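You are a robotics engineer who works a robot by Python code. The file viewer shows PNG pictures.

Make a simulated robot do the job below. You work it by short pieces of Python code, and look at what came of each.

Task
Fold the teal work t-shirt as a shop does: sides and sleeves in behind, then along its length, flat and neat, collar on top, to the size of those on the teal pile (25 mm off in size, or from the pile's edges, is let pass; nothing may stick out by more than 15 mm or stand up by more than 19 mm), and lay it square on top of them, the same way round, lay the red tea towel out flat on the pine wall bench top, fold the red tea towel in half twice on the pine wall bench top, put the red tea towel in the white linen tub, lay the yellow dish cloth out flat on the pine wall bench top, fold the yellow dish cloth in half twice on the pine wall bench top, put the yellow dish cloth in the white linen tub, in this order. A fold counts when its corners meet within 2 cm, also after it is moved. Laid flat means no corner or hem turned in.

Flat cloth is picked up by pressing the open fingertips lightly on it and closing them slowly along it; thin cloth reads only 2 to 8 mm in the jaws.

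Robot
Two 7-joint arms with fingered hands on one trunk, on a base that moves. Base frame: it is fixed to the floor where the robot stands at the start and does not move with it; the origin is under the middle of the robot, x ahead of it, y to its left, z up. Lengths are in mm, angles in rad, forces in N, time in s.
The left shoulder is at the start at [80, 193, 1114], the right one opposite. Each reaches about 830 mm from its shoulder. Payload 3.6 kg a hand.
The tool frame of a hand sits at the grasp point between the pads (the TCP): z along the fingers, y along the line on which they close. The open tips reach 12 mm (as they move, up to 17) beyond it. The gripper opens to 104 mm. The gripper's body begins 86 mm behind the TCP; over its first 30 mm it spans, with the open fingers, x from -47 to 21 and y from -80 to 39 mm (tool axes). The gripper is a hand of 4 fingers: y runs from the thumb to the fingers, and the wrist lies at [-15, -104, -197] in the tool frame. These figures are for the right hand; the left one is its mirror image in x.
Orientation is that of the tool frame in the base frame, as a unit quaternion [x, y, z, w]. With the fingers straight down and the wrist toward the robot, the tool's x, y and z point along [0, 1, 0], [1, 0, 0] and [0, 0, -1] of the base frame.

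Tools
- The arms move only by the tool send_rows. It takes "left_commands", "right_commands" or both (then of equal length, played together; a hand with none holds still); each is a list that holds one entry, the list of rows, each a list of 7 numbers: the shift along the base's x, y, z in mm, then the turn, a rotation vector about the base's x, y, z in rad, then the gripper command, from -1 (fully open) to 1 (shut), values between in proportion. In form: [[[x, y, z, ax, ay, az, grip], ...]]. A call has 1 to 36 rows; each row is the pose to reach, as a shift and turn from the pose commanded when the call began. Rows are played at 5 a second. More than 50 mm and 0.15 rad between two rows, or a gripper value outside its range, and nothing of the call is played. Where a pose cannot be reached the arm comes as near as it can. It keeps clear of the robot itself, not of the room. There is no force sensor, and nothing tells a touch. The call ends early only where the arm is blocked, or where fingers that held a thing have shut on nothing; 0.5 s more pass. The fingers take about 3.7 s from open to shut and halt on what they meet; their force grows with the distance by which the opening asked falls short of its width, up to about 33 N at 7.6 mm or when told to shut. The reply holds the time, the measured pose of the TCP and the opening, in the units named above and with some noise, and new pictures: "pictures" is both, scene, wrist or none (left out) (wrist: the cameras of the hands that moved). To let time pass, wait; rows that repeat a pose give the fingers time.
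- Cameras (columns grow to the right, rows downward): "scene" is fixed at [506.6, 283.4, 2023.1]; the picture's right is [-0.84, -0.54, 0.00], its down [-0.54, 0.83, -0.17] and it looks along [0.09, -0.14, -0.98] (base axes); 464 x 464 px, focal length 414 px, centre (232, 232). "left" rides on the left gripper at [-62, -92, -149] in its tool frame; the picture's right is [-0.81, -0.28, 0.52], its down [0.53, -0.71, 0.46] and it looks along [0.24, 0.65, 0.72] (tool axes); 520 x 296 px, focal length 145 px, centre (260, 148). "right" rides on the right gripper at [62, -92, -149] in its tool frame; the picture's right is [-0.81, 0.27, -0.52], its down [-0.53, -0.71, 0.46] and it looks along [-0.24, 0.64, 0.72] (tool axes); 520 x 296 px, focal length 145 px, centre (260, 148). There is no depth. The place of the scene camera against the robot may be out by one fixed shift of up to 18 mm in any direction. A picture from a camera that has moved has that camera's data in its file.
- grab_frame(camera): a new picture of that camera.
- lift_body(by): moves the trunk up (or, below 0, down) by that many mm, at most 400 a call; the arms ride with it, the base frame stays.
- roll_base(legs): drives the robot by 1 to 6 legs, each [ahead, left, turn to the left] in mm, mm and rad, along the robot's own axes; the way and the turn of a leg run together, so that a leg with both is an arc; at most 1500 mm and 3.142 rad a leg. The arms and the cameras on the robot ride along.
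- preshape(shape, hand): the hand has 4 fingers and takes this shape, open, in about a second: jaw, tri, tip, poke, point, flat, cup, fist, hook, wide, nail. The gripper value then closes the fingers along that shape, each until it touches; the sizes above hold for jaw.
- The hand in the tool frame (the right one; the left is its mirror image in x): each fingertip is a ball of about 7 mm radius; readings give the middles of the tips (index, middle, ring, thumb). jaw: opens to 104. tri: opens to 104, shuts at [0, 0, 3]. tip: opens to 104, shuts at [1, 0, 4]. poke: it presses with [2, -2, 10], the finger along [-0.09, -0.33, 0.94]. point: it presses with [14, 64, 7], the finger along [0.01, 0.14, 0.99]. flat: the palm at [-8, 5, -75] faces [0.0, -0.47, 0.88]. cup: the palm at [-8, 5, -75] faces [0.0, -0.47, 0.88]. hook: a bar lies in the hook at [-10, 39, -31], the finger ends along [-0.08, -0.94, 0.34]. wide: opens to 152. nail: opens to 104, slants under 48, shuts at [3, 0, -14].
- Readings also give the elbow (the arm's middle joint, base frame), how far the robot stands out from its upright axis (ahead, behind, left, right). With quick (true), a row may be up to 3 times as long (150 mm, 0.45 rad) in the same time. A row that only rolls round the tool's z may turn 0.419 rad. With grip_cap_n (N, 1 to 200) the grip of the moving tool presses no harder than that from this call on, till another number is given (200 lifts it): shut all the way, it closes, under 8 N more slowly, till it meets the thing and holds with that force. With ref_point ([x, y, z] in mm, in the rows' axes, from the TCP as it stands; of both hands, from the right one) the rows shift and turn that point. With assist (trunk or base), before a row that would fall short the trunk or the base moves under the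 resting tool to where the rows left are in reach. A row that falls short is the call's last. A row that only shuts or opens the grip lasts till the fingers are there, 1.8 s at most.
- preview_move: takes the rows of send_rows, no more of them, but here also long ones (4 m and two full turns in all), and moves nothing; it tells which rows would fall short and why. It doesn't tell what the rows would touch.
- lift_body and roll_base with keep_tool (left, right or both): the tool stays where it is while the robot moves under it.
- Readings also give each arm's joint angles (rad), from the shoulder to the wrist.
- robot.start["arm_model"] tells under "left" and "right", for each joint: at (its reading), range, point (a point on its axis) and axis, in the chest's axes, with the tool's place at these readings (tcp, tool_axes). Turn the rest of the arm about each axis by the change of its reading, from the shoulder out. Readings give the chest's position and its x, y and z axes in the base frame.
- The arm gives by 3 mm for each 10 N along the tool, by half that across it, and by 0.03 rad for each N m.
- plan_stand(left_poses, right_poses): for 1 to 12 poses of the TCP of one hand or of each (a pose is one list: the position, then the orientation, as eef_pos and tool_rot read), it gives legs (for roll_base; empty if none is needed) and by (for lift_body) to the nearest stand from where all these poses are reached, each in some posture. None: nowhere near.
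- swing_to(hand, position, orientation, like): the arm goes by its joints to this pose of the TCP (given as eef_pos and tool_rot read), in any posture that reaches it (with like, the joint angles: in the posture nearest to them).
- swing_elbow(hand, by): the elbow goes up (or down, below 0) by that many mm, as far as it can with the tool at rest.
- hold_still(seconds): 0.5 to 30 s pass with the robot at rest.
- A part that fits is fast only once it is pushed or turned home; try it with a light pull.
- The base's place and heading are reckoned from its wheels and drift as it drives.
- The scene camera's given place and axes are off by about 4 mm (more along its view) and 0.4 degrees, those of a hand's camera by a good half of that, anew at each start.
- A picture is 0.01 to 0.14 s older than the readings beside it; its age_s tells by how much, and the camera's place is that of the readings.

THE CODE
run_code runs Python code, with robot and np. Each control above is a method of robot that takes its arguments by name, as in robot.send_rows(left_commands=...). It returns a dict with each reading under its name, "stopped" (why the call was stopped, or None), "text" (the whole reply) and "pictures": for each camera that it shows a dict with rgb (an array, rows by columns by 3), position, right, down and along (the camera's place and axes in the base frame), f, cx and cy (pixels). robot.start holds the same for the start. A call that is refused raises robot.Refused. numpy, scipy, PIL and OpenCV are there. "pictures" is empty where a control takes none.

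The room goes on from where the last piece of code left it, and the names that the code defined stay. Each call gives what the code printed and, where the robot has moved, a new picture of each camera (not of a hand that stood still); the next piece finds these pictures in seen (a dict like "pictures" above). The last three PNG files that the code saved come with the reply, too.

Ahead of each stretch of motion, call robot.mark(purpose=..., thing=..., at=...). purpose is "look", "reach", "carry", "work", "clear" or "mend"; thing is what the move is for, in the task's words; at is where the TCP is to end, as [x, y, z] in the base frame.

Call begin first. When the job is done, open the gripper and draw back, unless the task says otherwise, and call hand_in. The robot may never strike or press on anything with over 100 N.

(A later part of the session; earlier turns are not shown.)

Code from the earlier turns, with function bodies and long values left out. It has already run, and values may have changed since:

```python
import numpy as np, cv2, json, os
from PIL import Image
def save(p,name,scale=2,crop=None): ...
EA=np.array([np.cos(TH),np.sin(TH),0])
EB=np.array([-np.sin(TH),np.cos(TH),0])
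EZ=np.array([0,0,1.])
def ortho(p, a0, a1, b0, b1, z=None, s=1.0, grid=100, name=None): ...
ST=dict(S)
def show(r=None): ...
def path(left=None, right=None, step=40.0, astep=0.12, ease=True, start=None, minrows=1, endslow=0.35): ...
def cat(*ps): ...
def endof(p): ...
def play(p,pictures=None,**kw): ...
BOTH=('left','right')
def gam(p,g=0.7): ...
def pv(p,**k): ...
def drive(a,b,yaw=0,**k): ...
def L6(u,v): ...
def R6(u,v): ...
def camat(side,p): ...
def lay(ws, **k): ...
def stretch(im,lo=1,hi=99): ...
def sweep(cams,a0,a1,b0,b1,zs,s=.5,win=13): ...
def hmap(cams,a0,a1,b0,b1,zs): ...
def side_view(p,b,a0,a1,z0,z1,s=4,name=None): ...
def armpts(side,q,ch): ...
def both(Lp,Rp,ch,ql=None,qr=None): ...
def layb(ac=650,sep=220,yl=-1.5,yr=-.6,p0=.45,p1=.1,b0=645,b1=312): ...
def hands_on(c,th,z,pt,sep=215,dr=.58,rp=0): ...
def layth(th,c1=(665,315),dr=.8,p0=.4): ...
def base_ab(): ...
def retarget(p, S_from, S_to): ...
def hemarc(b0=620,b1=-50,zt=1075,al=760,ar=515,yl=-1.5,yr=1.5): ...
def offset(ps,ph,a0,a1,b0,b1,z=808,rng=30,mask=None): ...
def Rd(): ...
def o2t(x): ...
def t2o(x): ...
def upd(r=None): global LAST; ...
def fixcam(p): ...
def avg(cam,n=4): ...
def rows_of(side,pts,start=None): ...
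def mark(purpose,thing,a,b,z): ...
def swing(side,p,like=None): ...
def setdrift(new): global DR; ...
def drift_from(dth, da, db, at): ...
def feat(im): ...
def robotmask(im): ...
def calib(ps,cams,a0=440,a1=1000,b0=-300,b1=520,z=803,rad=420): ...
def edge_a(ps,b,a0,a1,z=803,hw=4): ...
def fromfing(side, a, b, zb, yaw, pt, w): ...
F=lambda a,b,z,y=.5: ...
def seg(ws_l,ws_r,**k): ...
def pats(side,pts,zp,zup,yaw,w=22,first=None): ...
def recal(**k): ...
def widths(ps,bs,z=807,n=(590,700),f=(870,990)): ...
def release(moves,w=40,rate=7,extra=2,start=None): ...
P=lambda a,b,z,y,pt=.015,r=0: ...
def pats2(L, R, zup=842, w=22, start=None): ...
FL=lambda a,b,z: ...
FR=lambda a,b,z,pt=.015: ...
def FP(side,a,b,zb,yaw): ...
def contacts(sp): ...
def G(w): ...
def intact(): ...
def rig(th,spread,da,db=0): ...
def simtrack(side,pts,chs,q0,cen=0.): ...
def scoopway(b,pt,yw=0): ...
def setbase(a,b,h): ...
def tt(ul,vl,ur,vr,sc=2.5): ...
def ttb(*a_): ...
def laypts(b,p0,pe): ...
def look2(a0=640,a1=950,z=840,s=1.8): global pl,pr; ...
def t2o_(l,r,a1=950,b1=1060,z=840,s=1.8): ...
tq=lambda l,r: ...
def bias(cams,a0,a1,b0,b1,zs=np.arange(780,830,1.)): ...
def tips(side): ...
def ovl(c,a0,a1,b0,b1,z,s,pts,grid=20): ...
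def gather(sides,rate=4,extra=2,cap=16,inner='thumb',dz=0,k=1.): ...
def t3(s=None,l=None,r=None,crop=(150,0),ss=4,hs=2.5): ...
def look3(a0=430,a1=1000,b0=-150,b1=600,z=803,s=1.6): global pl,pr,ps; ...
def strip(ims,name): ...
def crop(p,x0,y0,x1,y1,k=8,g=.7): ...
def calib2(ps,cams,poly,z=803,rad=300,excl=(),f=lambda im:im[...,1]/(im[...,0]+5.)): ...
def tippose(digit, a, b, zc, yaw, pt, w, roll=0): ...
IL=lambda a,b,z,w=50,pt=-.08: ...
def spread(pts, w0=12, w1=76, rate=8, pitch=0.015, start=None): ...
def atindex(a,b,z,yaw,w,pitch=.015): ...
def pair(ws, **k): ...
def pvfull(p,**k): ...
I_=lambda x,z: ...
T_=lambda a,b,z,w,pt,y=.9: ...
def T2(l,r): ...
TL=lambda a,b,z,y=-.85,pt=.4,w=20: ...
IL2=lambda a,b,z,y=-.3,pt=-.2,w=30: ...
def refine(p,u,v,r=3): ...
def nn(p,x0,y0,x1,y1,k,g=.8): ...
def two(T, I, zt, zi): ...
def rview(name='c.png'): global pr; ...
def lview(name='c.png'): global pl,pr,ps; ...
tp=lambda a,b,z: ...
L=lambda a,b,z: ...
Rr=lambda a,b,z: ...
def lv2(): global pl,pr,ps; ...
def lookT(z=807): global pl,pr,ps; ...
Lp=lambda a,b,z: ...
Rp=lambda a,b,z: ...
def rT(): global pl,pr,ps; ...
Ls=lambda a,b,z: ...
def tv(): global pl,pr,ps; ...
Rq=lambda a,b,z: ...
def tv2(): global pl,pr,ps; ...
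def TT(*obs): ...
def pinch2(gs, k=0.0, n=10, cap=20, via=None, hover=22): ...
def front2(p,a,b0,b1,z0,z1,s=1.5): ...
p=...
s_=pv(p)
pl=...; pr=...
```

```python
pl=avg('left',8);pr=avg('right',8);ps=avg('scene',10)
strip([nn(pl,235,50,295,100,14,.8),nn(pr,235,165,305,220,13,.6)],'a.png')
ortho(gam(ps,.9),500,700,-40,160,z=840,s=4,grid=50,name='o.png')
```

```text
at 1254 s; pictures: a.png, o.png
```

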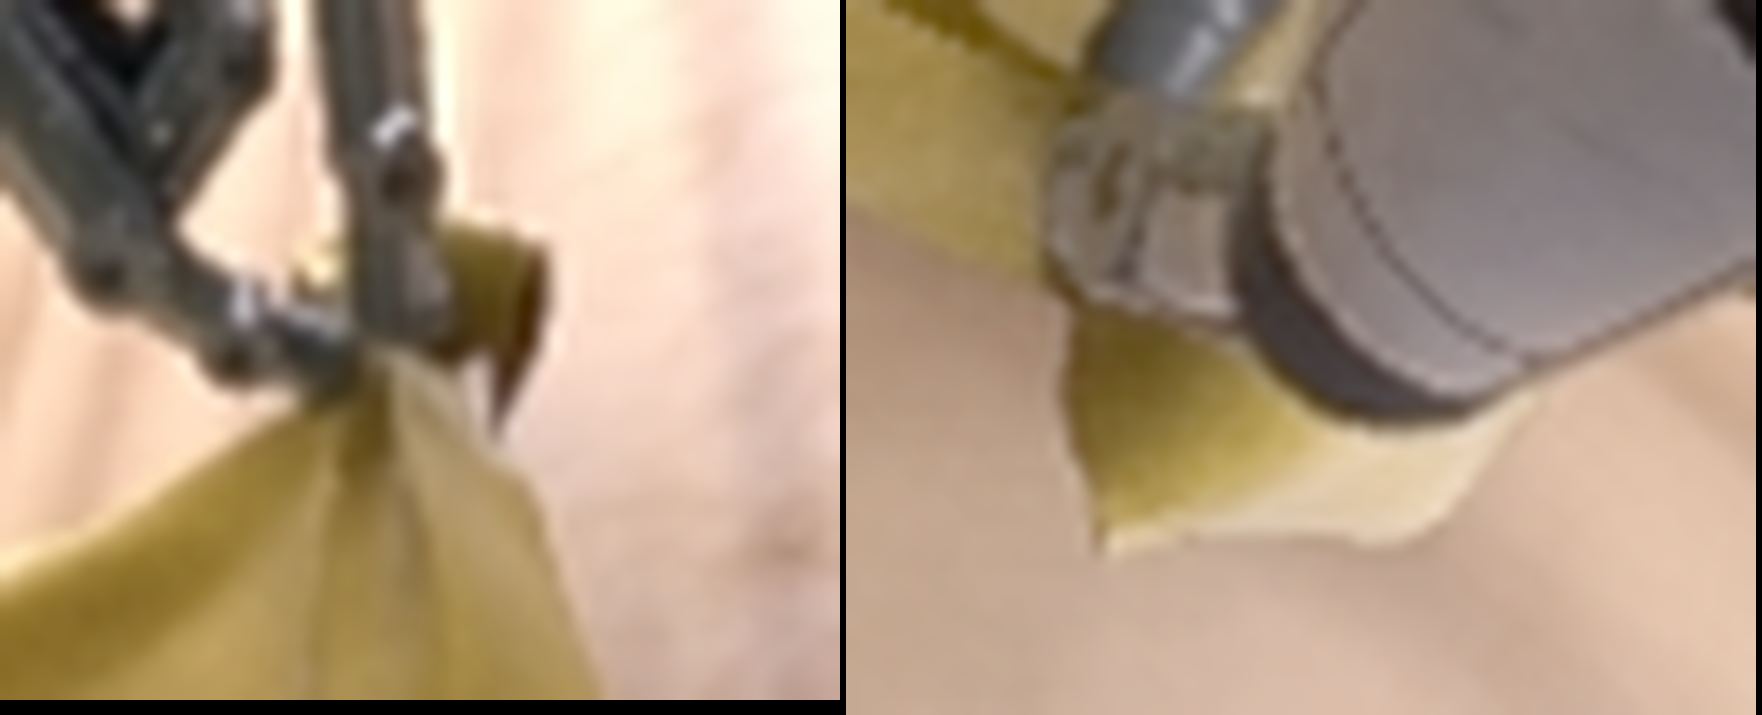

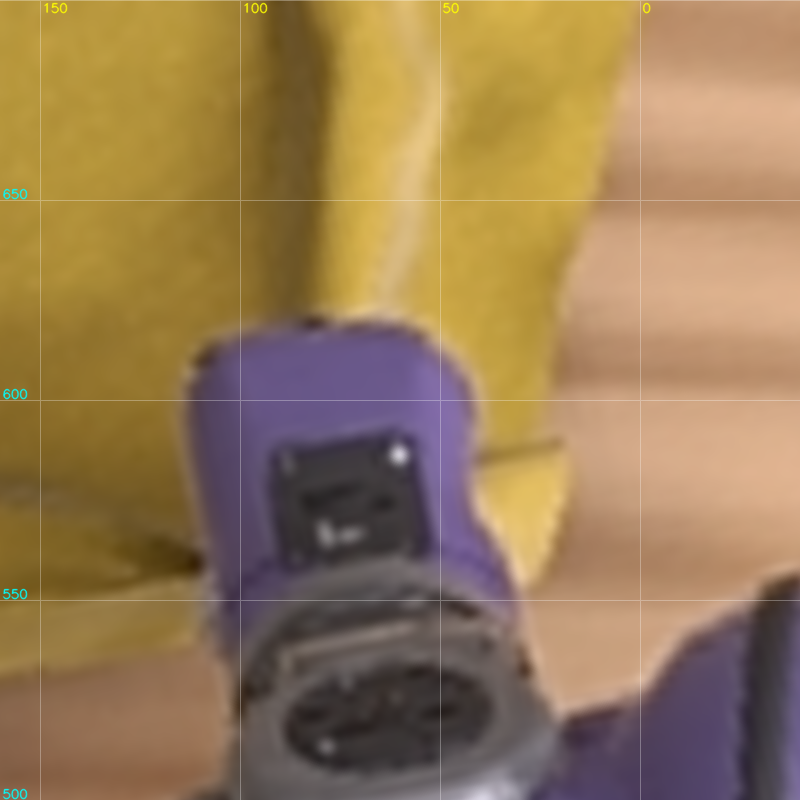

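```python
mark('work','yellow dish cloth',550,95,815)
p=path(left=[dict(a=545,b=335,z=850,roll=-.2),dict(a=548,b=350,z=828,roll=-.1),dict(a=550,b=358,z=814.5,roll=0,pitch=.03)],
       right=[dict(a=530,b=66,z=850,pitch=-.2),dict(a=542,b=84,z=828,pitch=-.1),dict(a=552,b=94,z=814.5,pitch=.03)],step=16)
e=endof(p);mv={}
for s in BOTH:
    c=e[s];mv[s]=dict(a=c[0]-19*np.cos(c[3]),b=c[1]-19*np.sin(c[3]),z=814.3,pitch=.08)
p2=release(mv,w=42,rate=6,extra=1,start=e)
e=endof(p2)
p3=path(left=[dict(z=835),dict(a=e['left'][0]+5,b=e['left'][1]+10,z=875,yaw=-.7)],right=[dict(z=835),dict(a=e['right'][0]+25,b=e['right'][1]-55,z=875,yaw=.3,pitch=.15)],start=e,step=25)
q=cat(p,p2,p3);s_=pv(q);print(s_)
if 'every row' in s_:
    play(q);show()
    pl=avg('left',4);pr=avg('right',4);ps=avg('scene',6)
    ortho(gam(ps,.9),450,900,-80,480,z=803,s=2,grid=50,name='o.png');save(gam(pr,.8),'r.png',2.5);save(gam(pl,.9),'l.png',2.5)
```

```text
24 rows: every row is in reach
left abz [549.3 385.8 874.9] w 41.6 y [0.76, -0.64, 0.08] z [0.07, -0.05, -1.0] q [1.56, 1.58, -1.34, 2.21, 1.45, -0.6, -0.09] elb [ 227.3  619.  1137. ]
right abz [558.1  36.5 875. ] w 42.6 y [0.94, 0.29, 0.15] z [0.14, 0.04, -0.99] q [2.12, 0.85, -2.0, 2.46, 0.43, -1.23, 1.62] elb [ 431.5 -294.1 1139. ]
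base ab [127.1 111.9] head 0.005 chest [ 185.6  114.2 1154.6] travel [-378.0, 158.0] t 1258.9 stopped None
at 1259 s; pictures: scene, right, left, o.png, r.png, l.png
```

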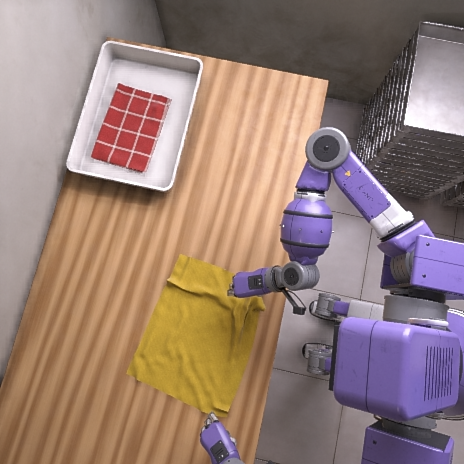

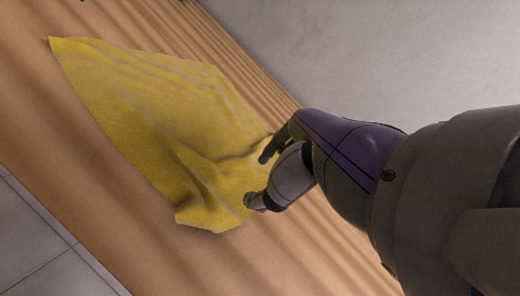

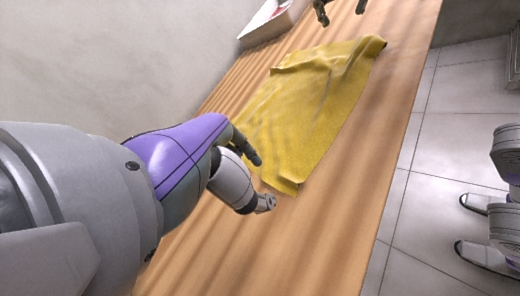

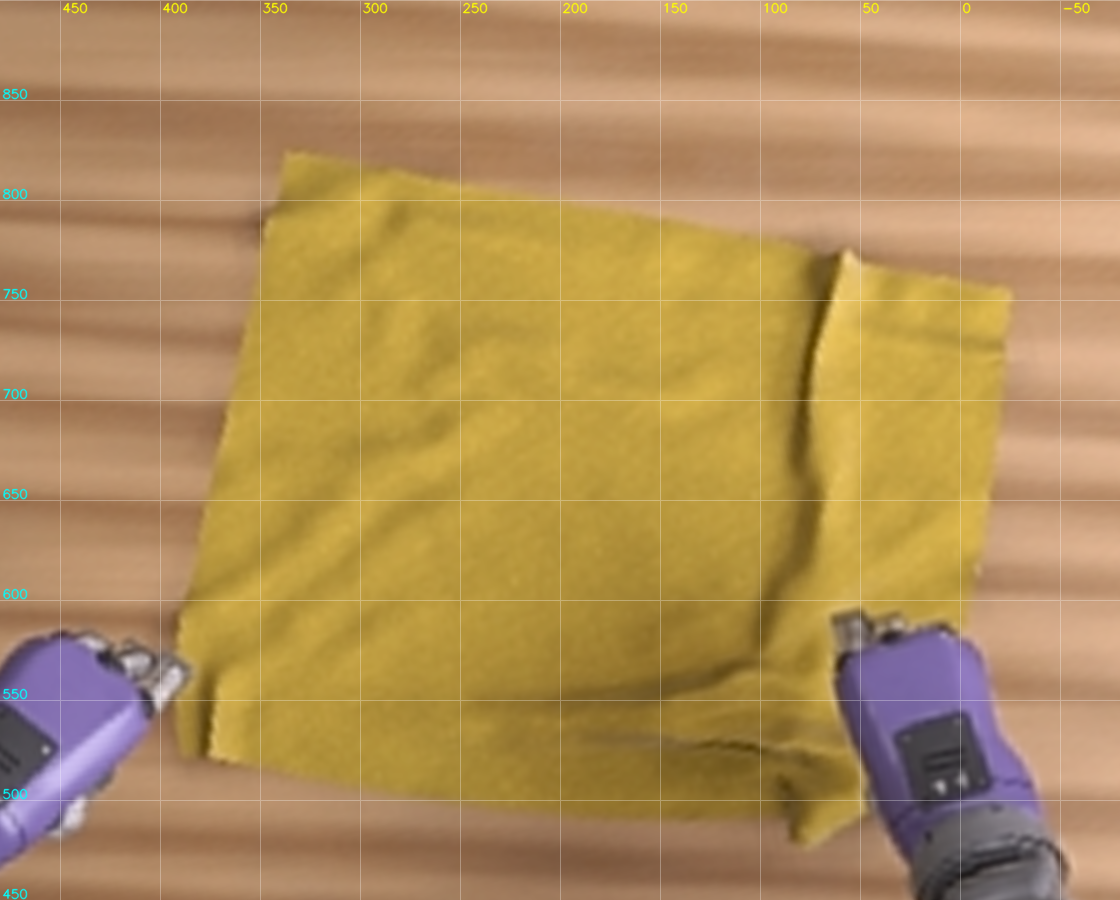

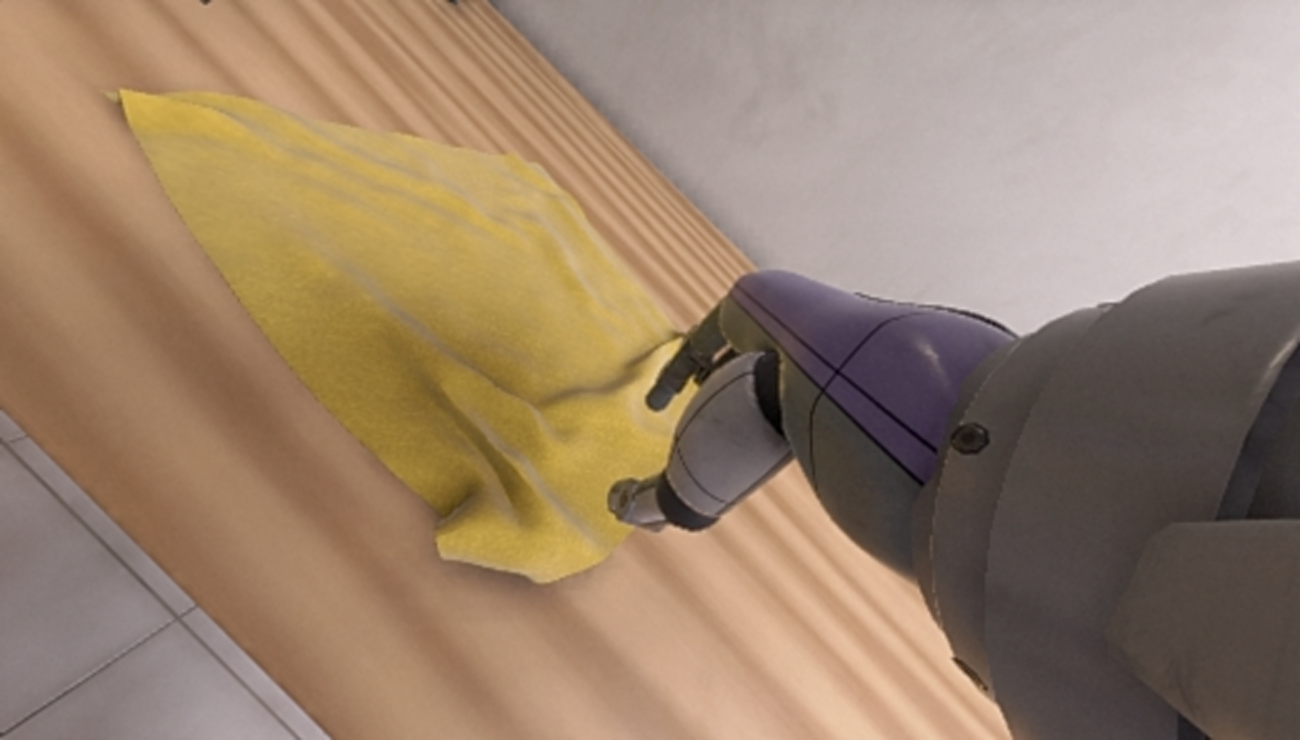

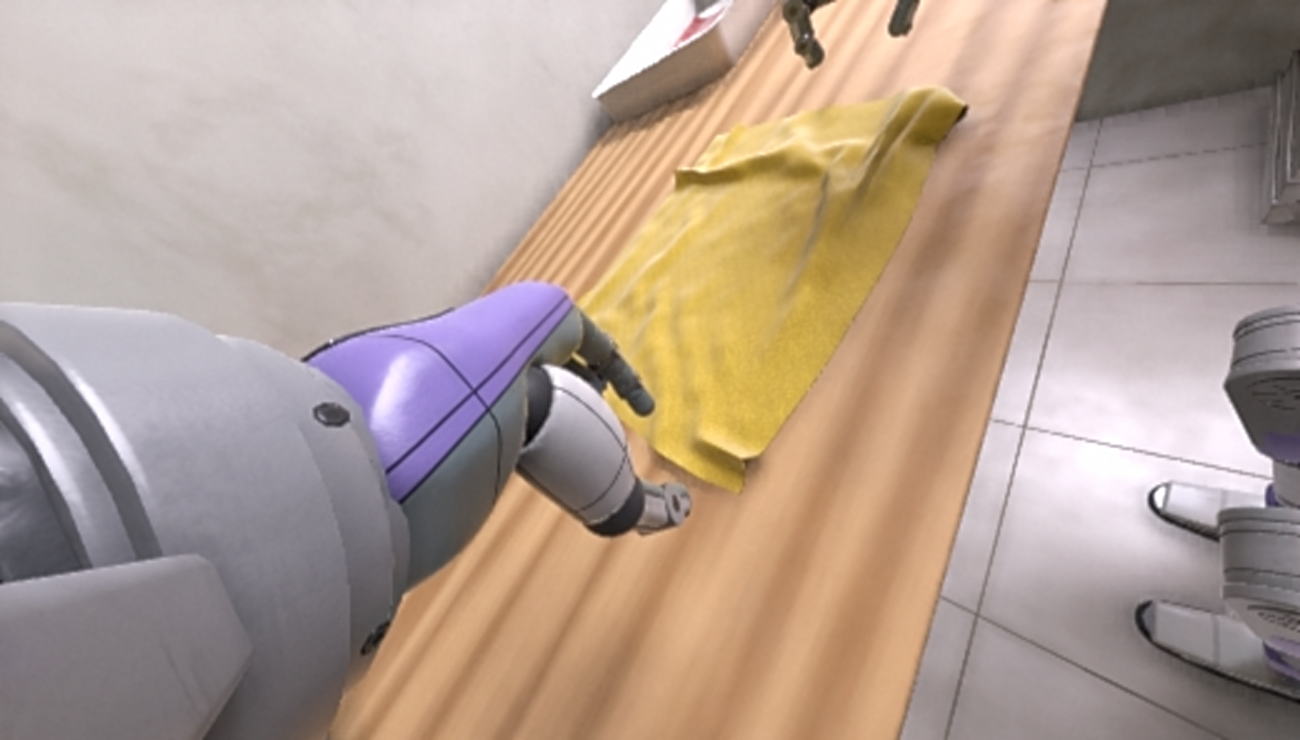

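```python
pl=avg('left',10);pr=avg('right',10)
strip([nn(pl,340,25,400,75,14,.8),nn(pr,160,175,260,245,9,.6)],'a.png')
ortho(gam(pr,.7),430,600,-40,160,z=805,s=4.5,grid=20,name='o.png')
print(TT((pl,968/2.5,108/2.5),(pr,440/2.5,555/2.5)),TT((pl,925/2.5,86/2.5),(pr,545/2.5,582/2.5)))
```

```text
([481.6, 68.7, 812.2], array([1.1, 1.1])) ([510.6, 22.8, 810.1], array([7.7, 7.7]))
at 1259 s; pictures: a.png, o.png
```

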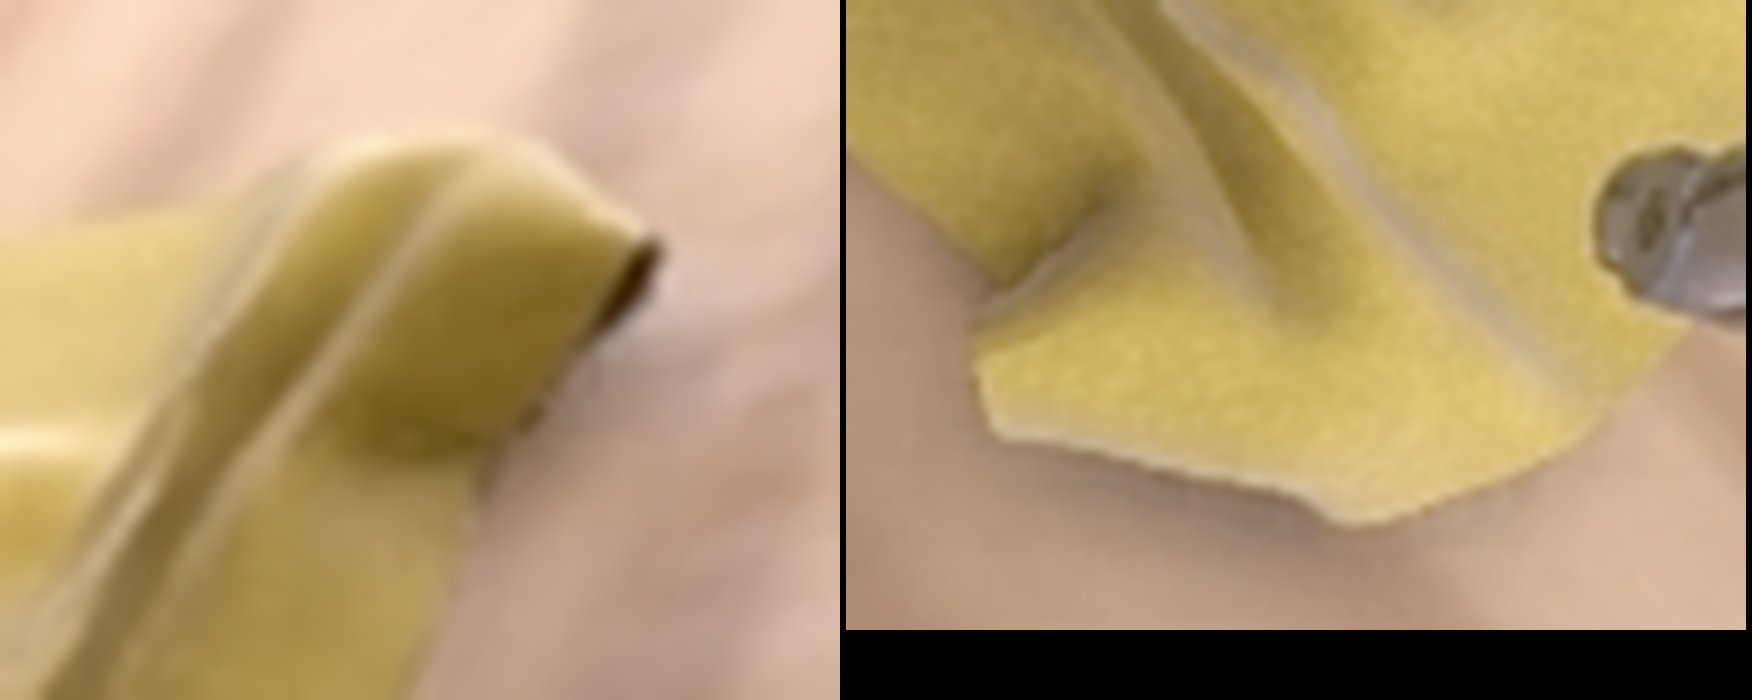

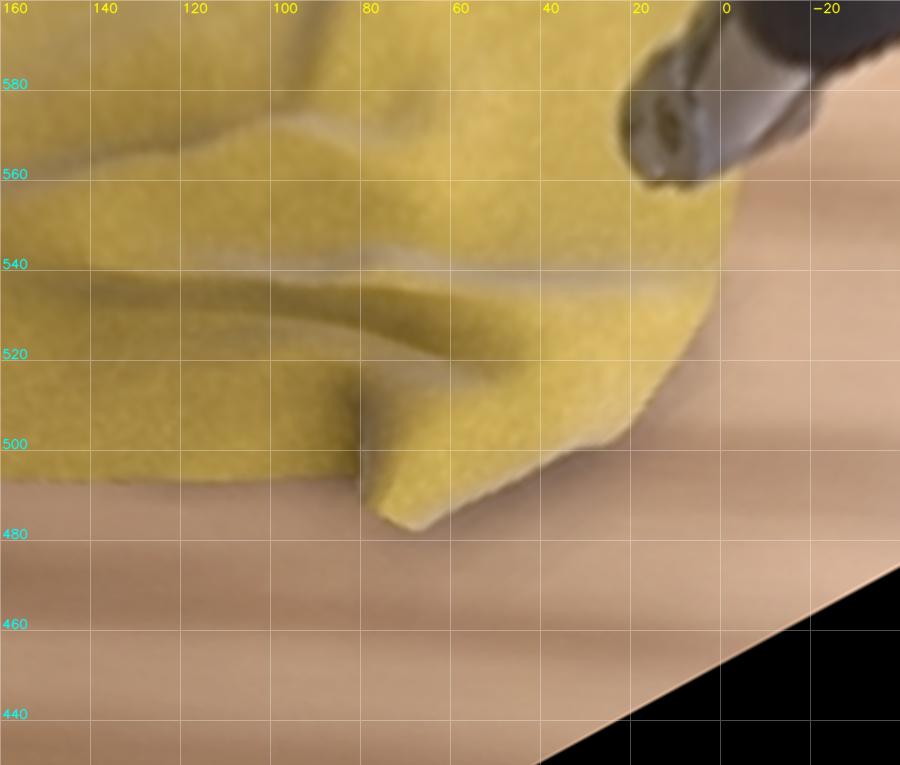

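```python
strip([ortho(gam(pl,.9),490,640,300,430,z=802,s=5,grid=20),ortho(gam(pr,.7),400,560,-20,200,z=801,s=4,grid=20)],'o.png')
wl=[tippose('thumb',545,378,835,-.9,.25,24),tippose('thumb',545,378,809,-.9,.25,24),tippose('thumb',545,395,809,-.9,.25,24),tippose('thumb',545,395,809,-.9,.25,24)]
for yw,pt in ((.3,.25),(.6,.2),(0,.2)):
    wr=[tippose('thumb',555,30,835,yw,pt,24),tippose('thumb',555,30,808.6,yw,pt,24),tippose('thumb',500,15,808.6,yw,pt,24),tippose('thumb',445,10,808.6,yw,pt,24)]
    print(yw,pt,pv(path(left=wl,right=wr,step=25)))
```

```text
0.3 0.25 10 rows: right hand would fall short: row 7, 8, 9, 10 (row 7: joint 4 at its end (1 is at the shoulder); short by 7.0 mm and 0.0 rad; the last pose is in reach with the trunk moved by 50.0 mm; with assist the robot looks for a place from w
0.6 0.2 10 rows: right hand would fall short: row 8, 9, 10 (row 8: joint 4 at its end (1 is at the shoulder); short by 9.0 mm and 0.0 rad; the last pose is in reach with the trunk moved by 50.0 mm; with assist the robot looks for a place from whic
0 0.2 10 rows: right hand would fall short: row 8, 9, 10 (row 8: joint 4 at its end (1 is at the shoulder); short by 22.0 mm and 0.0 rad; the last pose is in reach with the trunk moved by 50.0 mm; with assist the robot looks for a place from whi
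at 1259 s; pictures: scene, o.png
```

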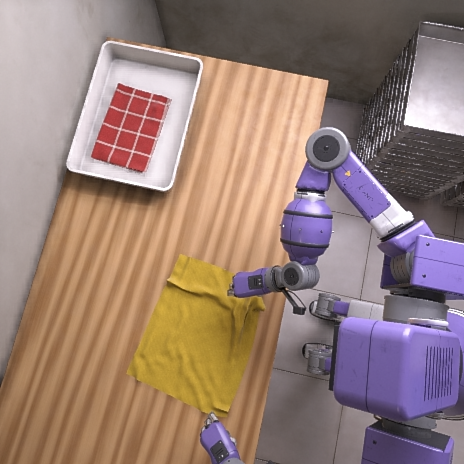

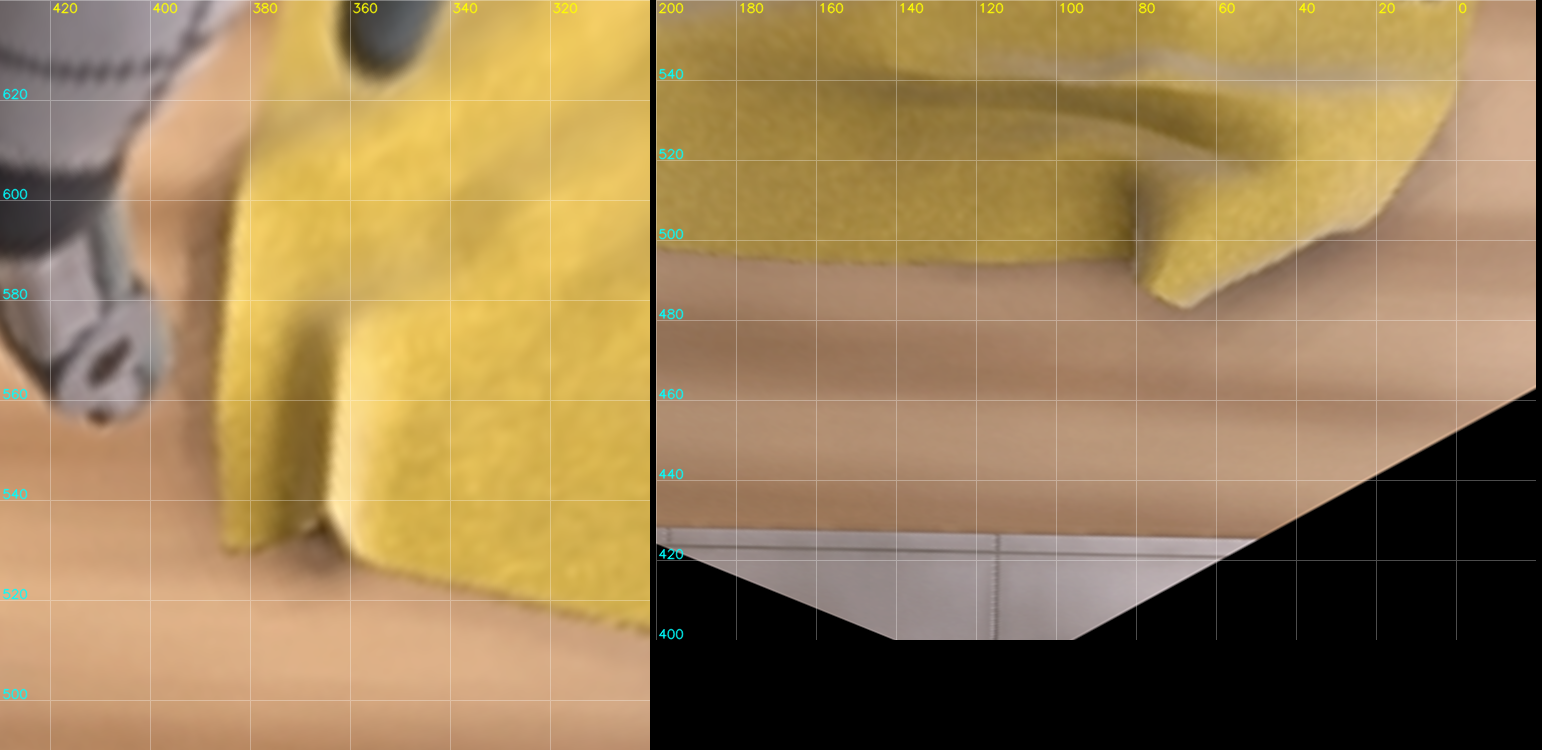

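```python
mark('reach','yellow dish cloth',570,20,850)
r=drive(-65,185,0)
wl=[tippose('thumb',545,378,840,-.45,.3,24)];wr=[tippose('thumb',556,22,845,.3,.3,24)]
p=path(left=wl,right=wr,step=38);print(pv(p));play(p);show()
pl=avg('left',4);pr=avg('right',4);ps=avg('scene',4)
strip([ortho(gam(pl,.9),410,640,270,430,z=802,s=4,grid=20),ortho(gam(pr,.7),410,640,-40,160,z=803,s=4,grid=20)],'o.png')
```

```text
8 rows: every row is in reach
left abz [561.4 370.  848.7] w 26.0 y [0.86, -0.42, 0.29] z [0.26, -0.13, -0.96] q [1.55, 0.95, -1.26, 1.68, 0.87, -0.57, 0.48] elb [ 189.9  614.3 1046. ]
right abz [573.1  27.5 853.6] w 21.1 y [0.91, 0.28, 0.3] z [0.29, 0.08, -0.95] q [2.09, 0.82, -2.0, 1.7, 0.44, -0.55, 1.37] elb [ 240.4 -218.4 1132. ]
base ab [-65.  183.4] head -0.004 chest [  -8.4  185.2 1154.4] travel [-378.0, 158.0] t 1263.0 stopped None
at 1263 s; pictures: scene, right, left, o.png
```

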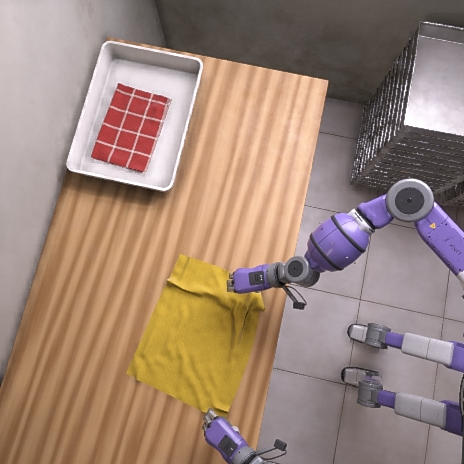

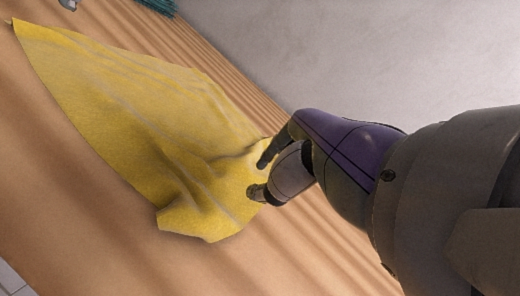

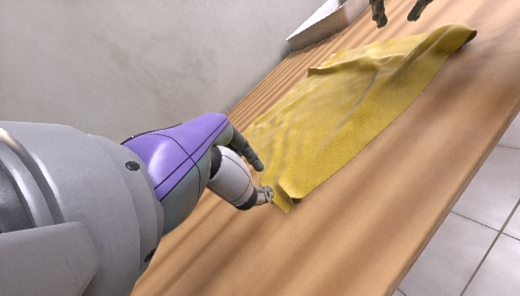

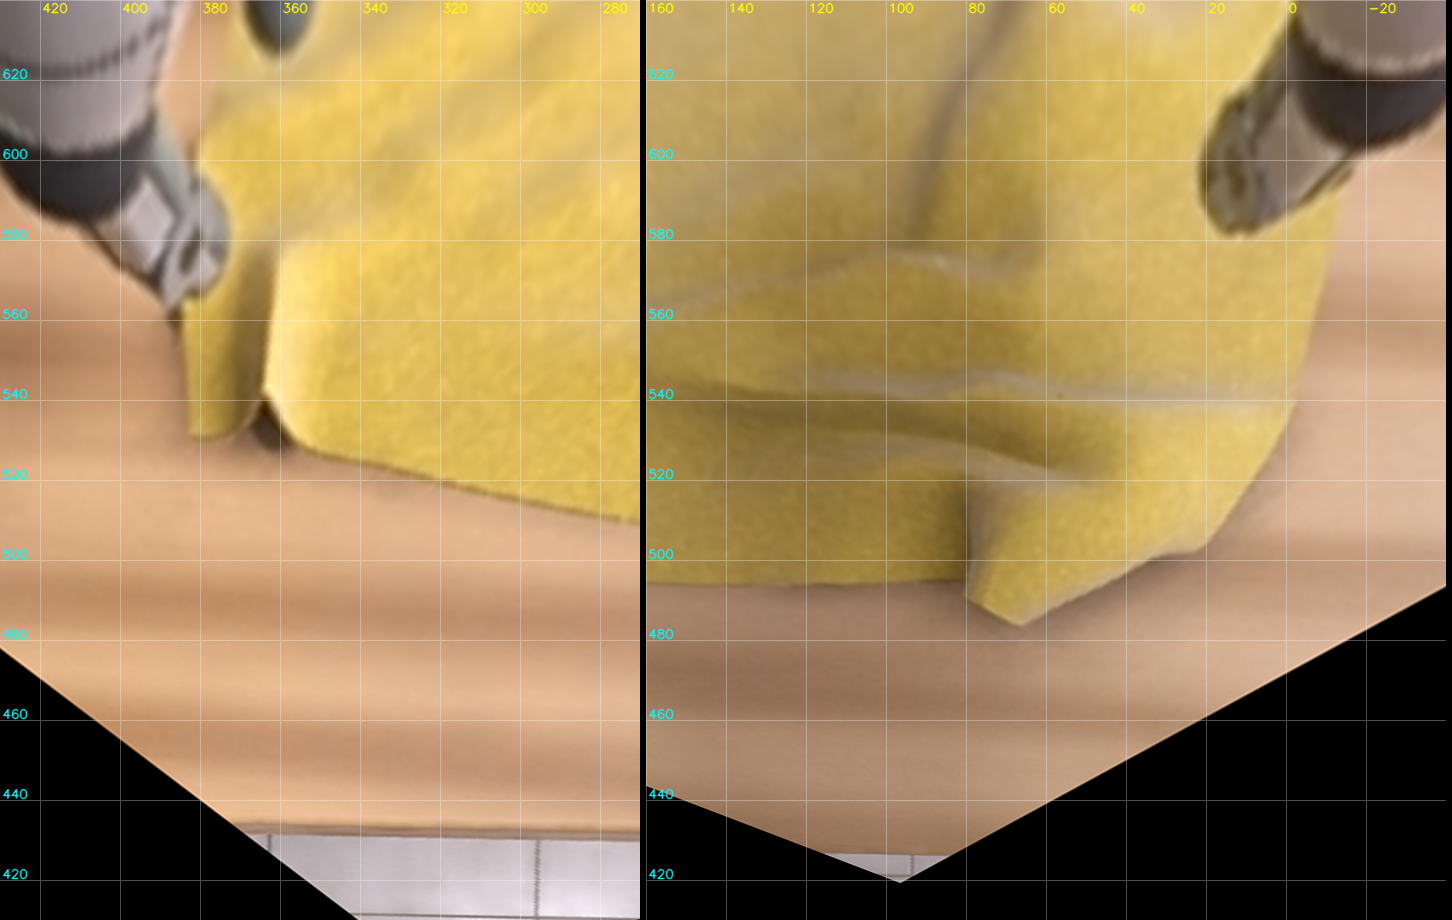

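```python
mark('work','yellow dish cloth',452,-14,818)
L=lambda a,b,z=808.8,yw=-.45,pt=.3:tippose('thumb',a,b,z,yw,pt,24)
Rr=lambda a,b,z=808.4,yw=.3,pt=.3:tippose('thumb',a,b,z,yw,pt,24)
p1=path(left=[L(545,377)],right=[Rr(552,16)],step=18,endslow=.25)
p2=path(left=[L(515,390),L(482,394)],right=[Rr(500,-8),Rr(436,-20)],step=18,start=endof(p1))
q=cat(p1,p2);s_=pv(q);print(s_)
if 'every row' in s_:
    play(q);show();print(tips('left'),tips('right'))
    pl=avg('left',4);pr=avg('right',4);ps=avg('scene',4)
    ortho(gam(ps,.9),350,850,-120,480,z=803,s=1.8,grid=50,name='o.png');save(gam(pr,.7),'r.png',2.5);save(gam(pl,.9),'l.png',2.5)
```

```text
13 rows: every row is in reach
left abz [497.5 385.4 818.9] w 26.0 y [0.86, -0.42, 0.3] z [0.26, -0.13, -0.96] q [1.34, 1.1, -1.18, 1.88, 0.65, -0.52, 0.64] elb [ 139.2  642.  1039. ]
right abz [453.1 -13.5 818.4] w 22.6 y [0.91, 0.28, 0.3] z [0.29, 0.09, -0.95] q [1.91, 1.15, -1.96, 2.1, 0.09, -0.67, 1.5] elb [ 153.4 -282.5 1106. ]
base ab [-64.9 183.4] head -0.004 chest [  -8.7  185.1 1155.2] travel [-378.0, 158.0] t 1266.1 stopped None
[[514.2, 376.1, 820.5], [481.9, 392.4, 810.2]] [[471.6, -8.2, 820.1], [436.0, -16.8, 809.8]]
at 1266 s; pictures: scene, right, left, o.png, r.png, l.png
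```

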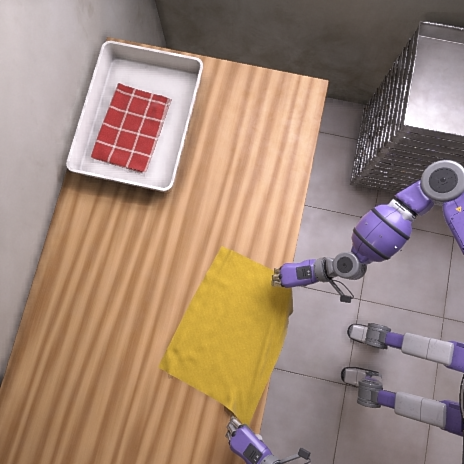

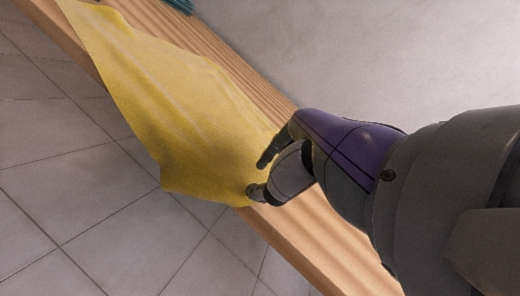

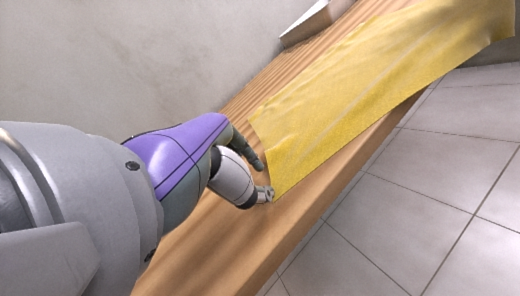

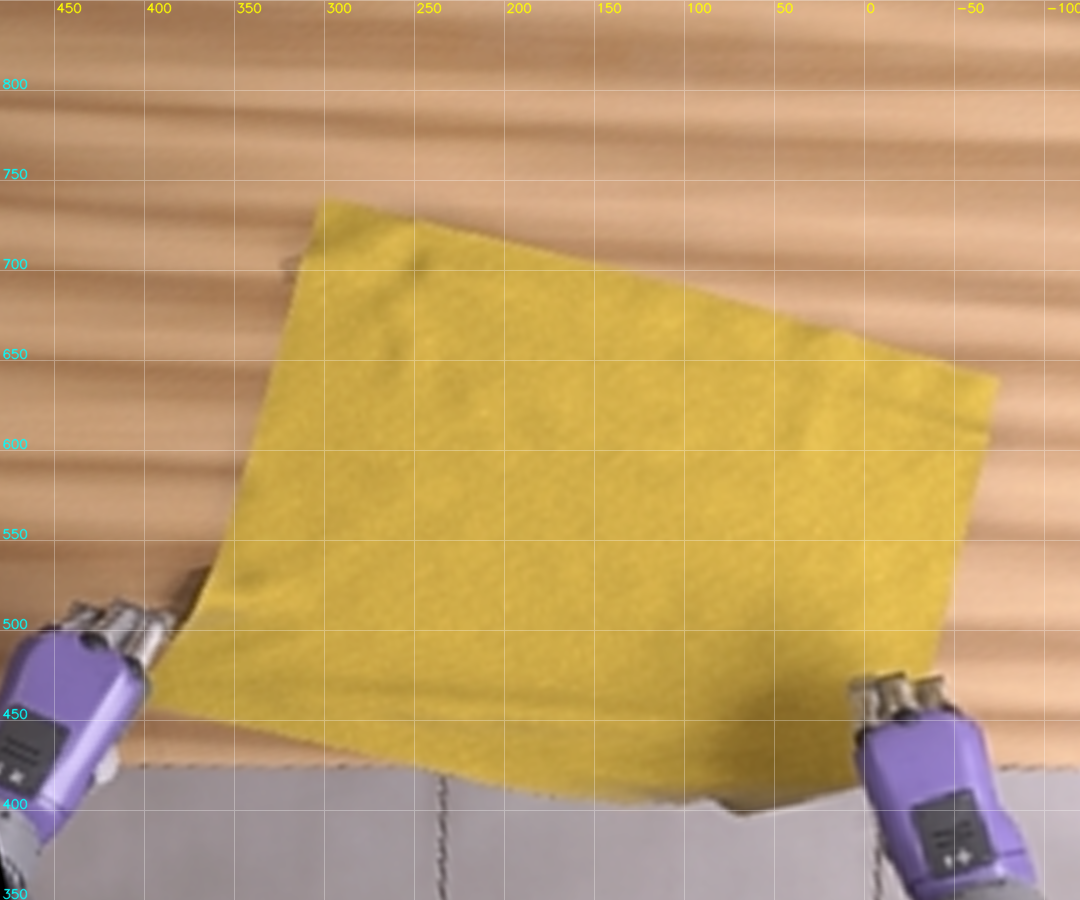

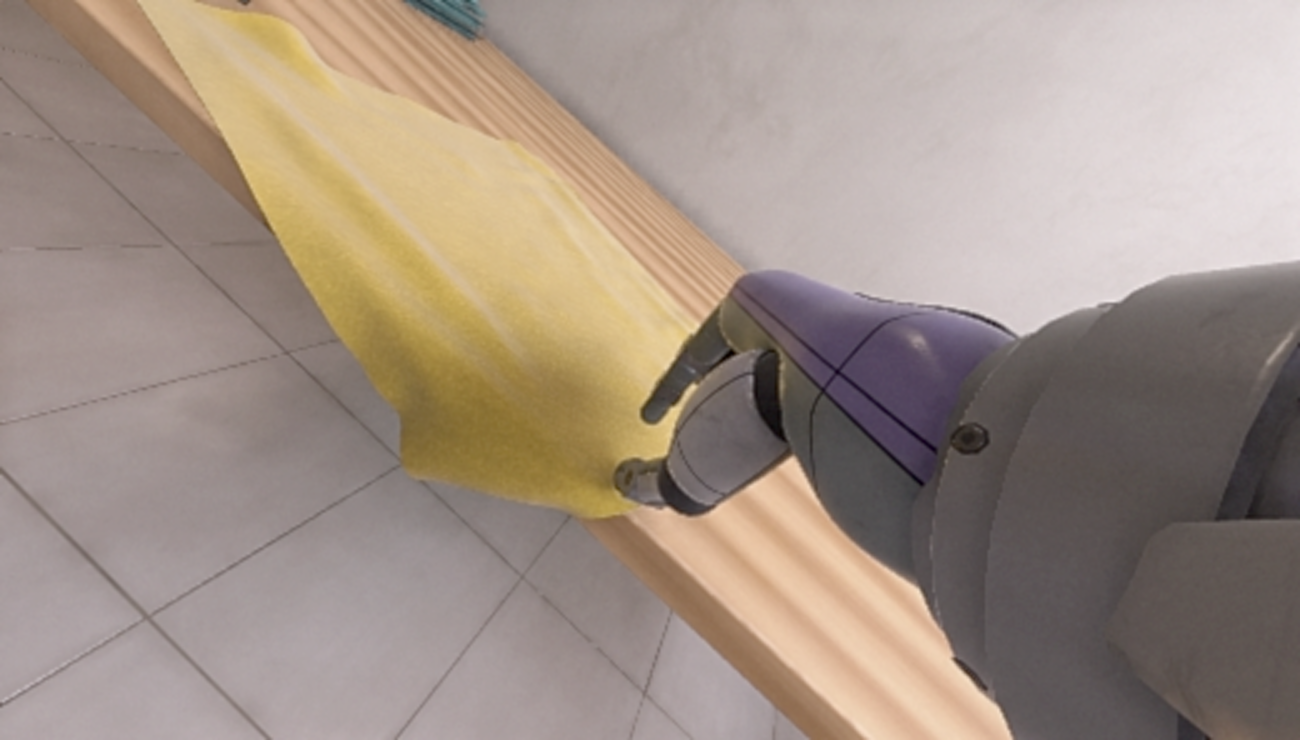

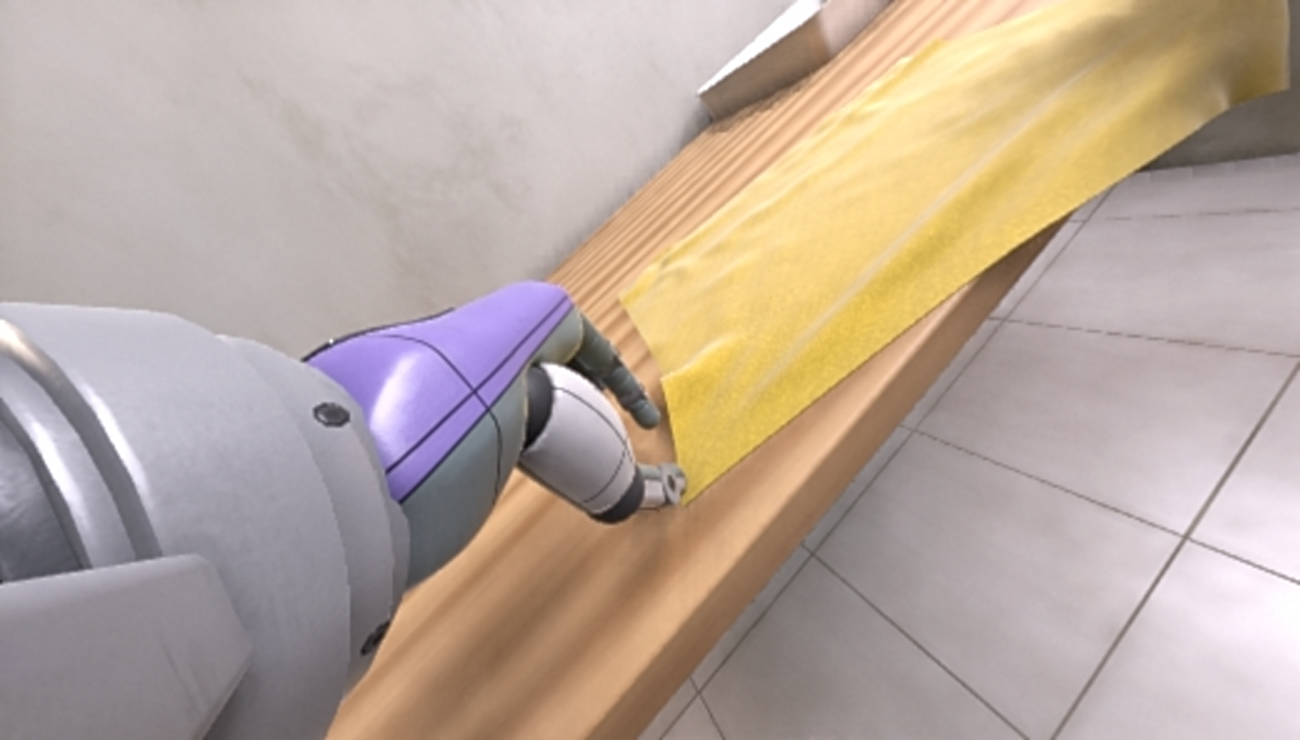

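```python
mark('work','yellow dish cloth',718,0,820)
L=lambda a,b,z=808.8,yw=-.2,pt=.45:tippose('thumb',a,b,z,yw,pt,24)
Rr=lambda a,b,z=808.4,yw=.2,pt=.45:tippose('thumb',a,b,z,yw,pt,24)
p1=path(left=[L(486,392,826,-.45,.3),L(650,305,834),L(665,300)],right=[Rr(440,-19,826,.3,.3),Rr(572,-40,834),Rr(585,-42)],step=34,endslow=.2)
p2=path(left=[L(683,330),L(700,352)],right=[Rr(645,-36),Rr(705,-14)],step=18,start=endof(p1))
p3=path(left=[L(698,354,826),L(600,420,870,-.3,.3)],right=[Rr(703,-14,826),Rr(560,-50,870,.3,.3)],step=34,start=endof(p2))
q=cat(p1,p2,p3);s_=pv(q);print(s_)
if 'every row' in s_:
    play(q);show()
    pl=avg('left',4);pr=avg('right',4);ps=avg('scene',6)
    ortho(gam(ps,.9),380,850,-100,500,z=803,s=1.8,grid=50,name='o.png');save(gam(pr,.7),'r.png',2.5);save(gam(pl,.9),'l.png',2.5)
```

```text
26 rows: every row is in reach
left abz [617.3 414.4 878.2] w 27.0 y [0.91, -0.28, 0.3] z [0.28, -0.09, -0.96] q [1.67, 0.9, -1.29, 1.47, 0.95, -0.6, 0.46] elb [ 211.9  603.4 1065. ]
right abz [577.5 -45.  878. ] w 22.6 y [0.91, 0.28, 0.3] z [0.29, 0.09, -0.95] q [2.33, 0.91, -2.28, 1.67, 0.5, -0.34, 1.39] elb [ 216.2 -240.  1177. ]
base ab [-64.9 183.4] head -0.004 chest [  -8.2  185.1 1155.5] travel [-378.0, 158.0] t 1272.0 stopped None
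at 1272 s; pictures: scene, right, left, o.png, r.png, l.png
```

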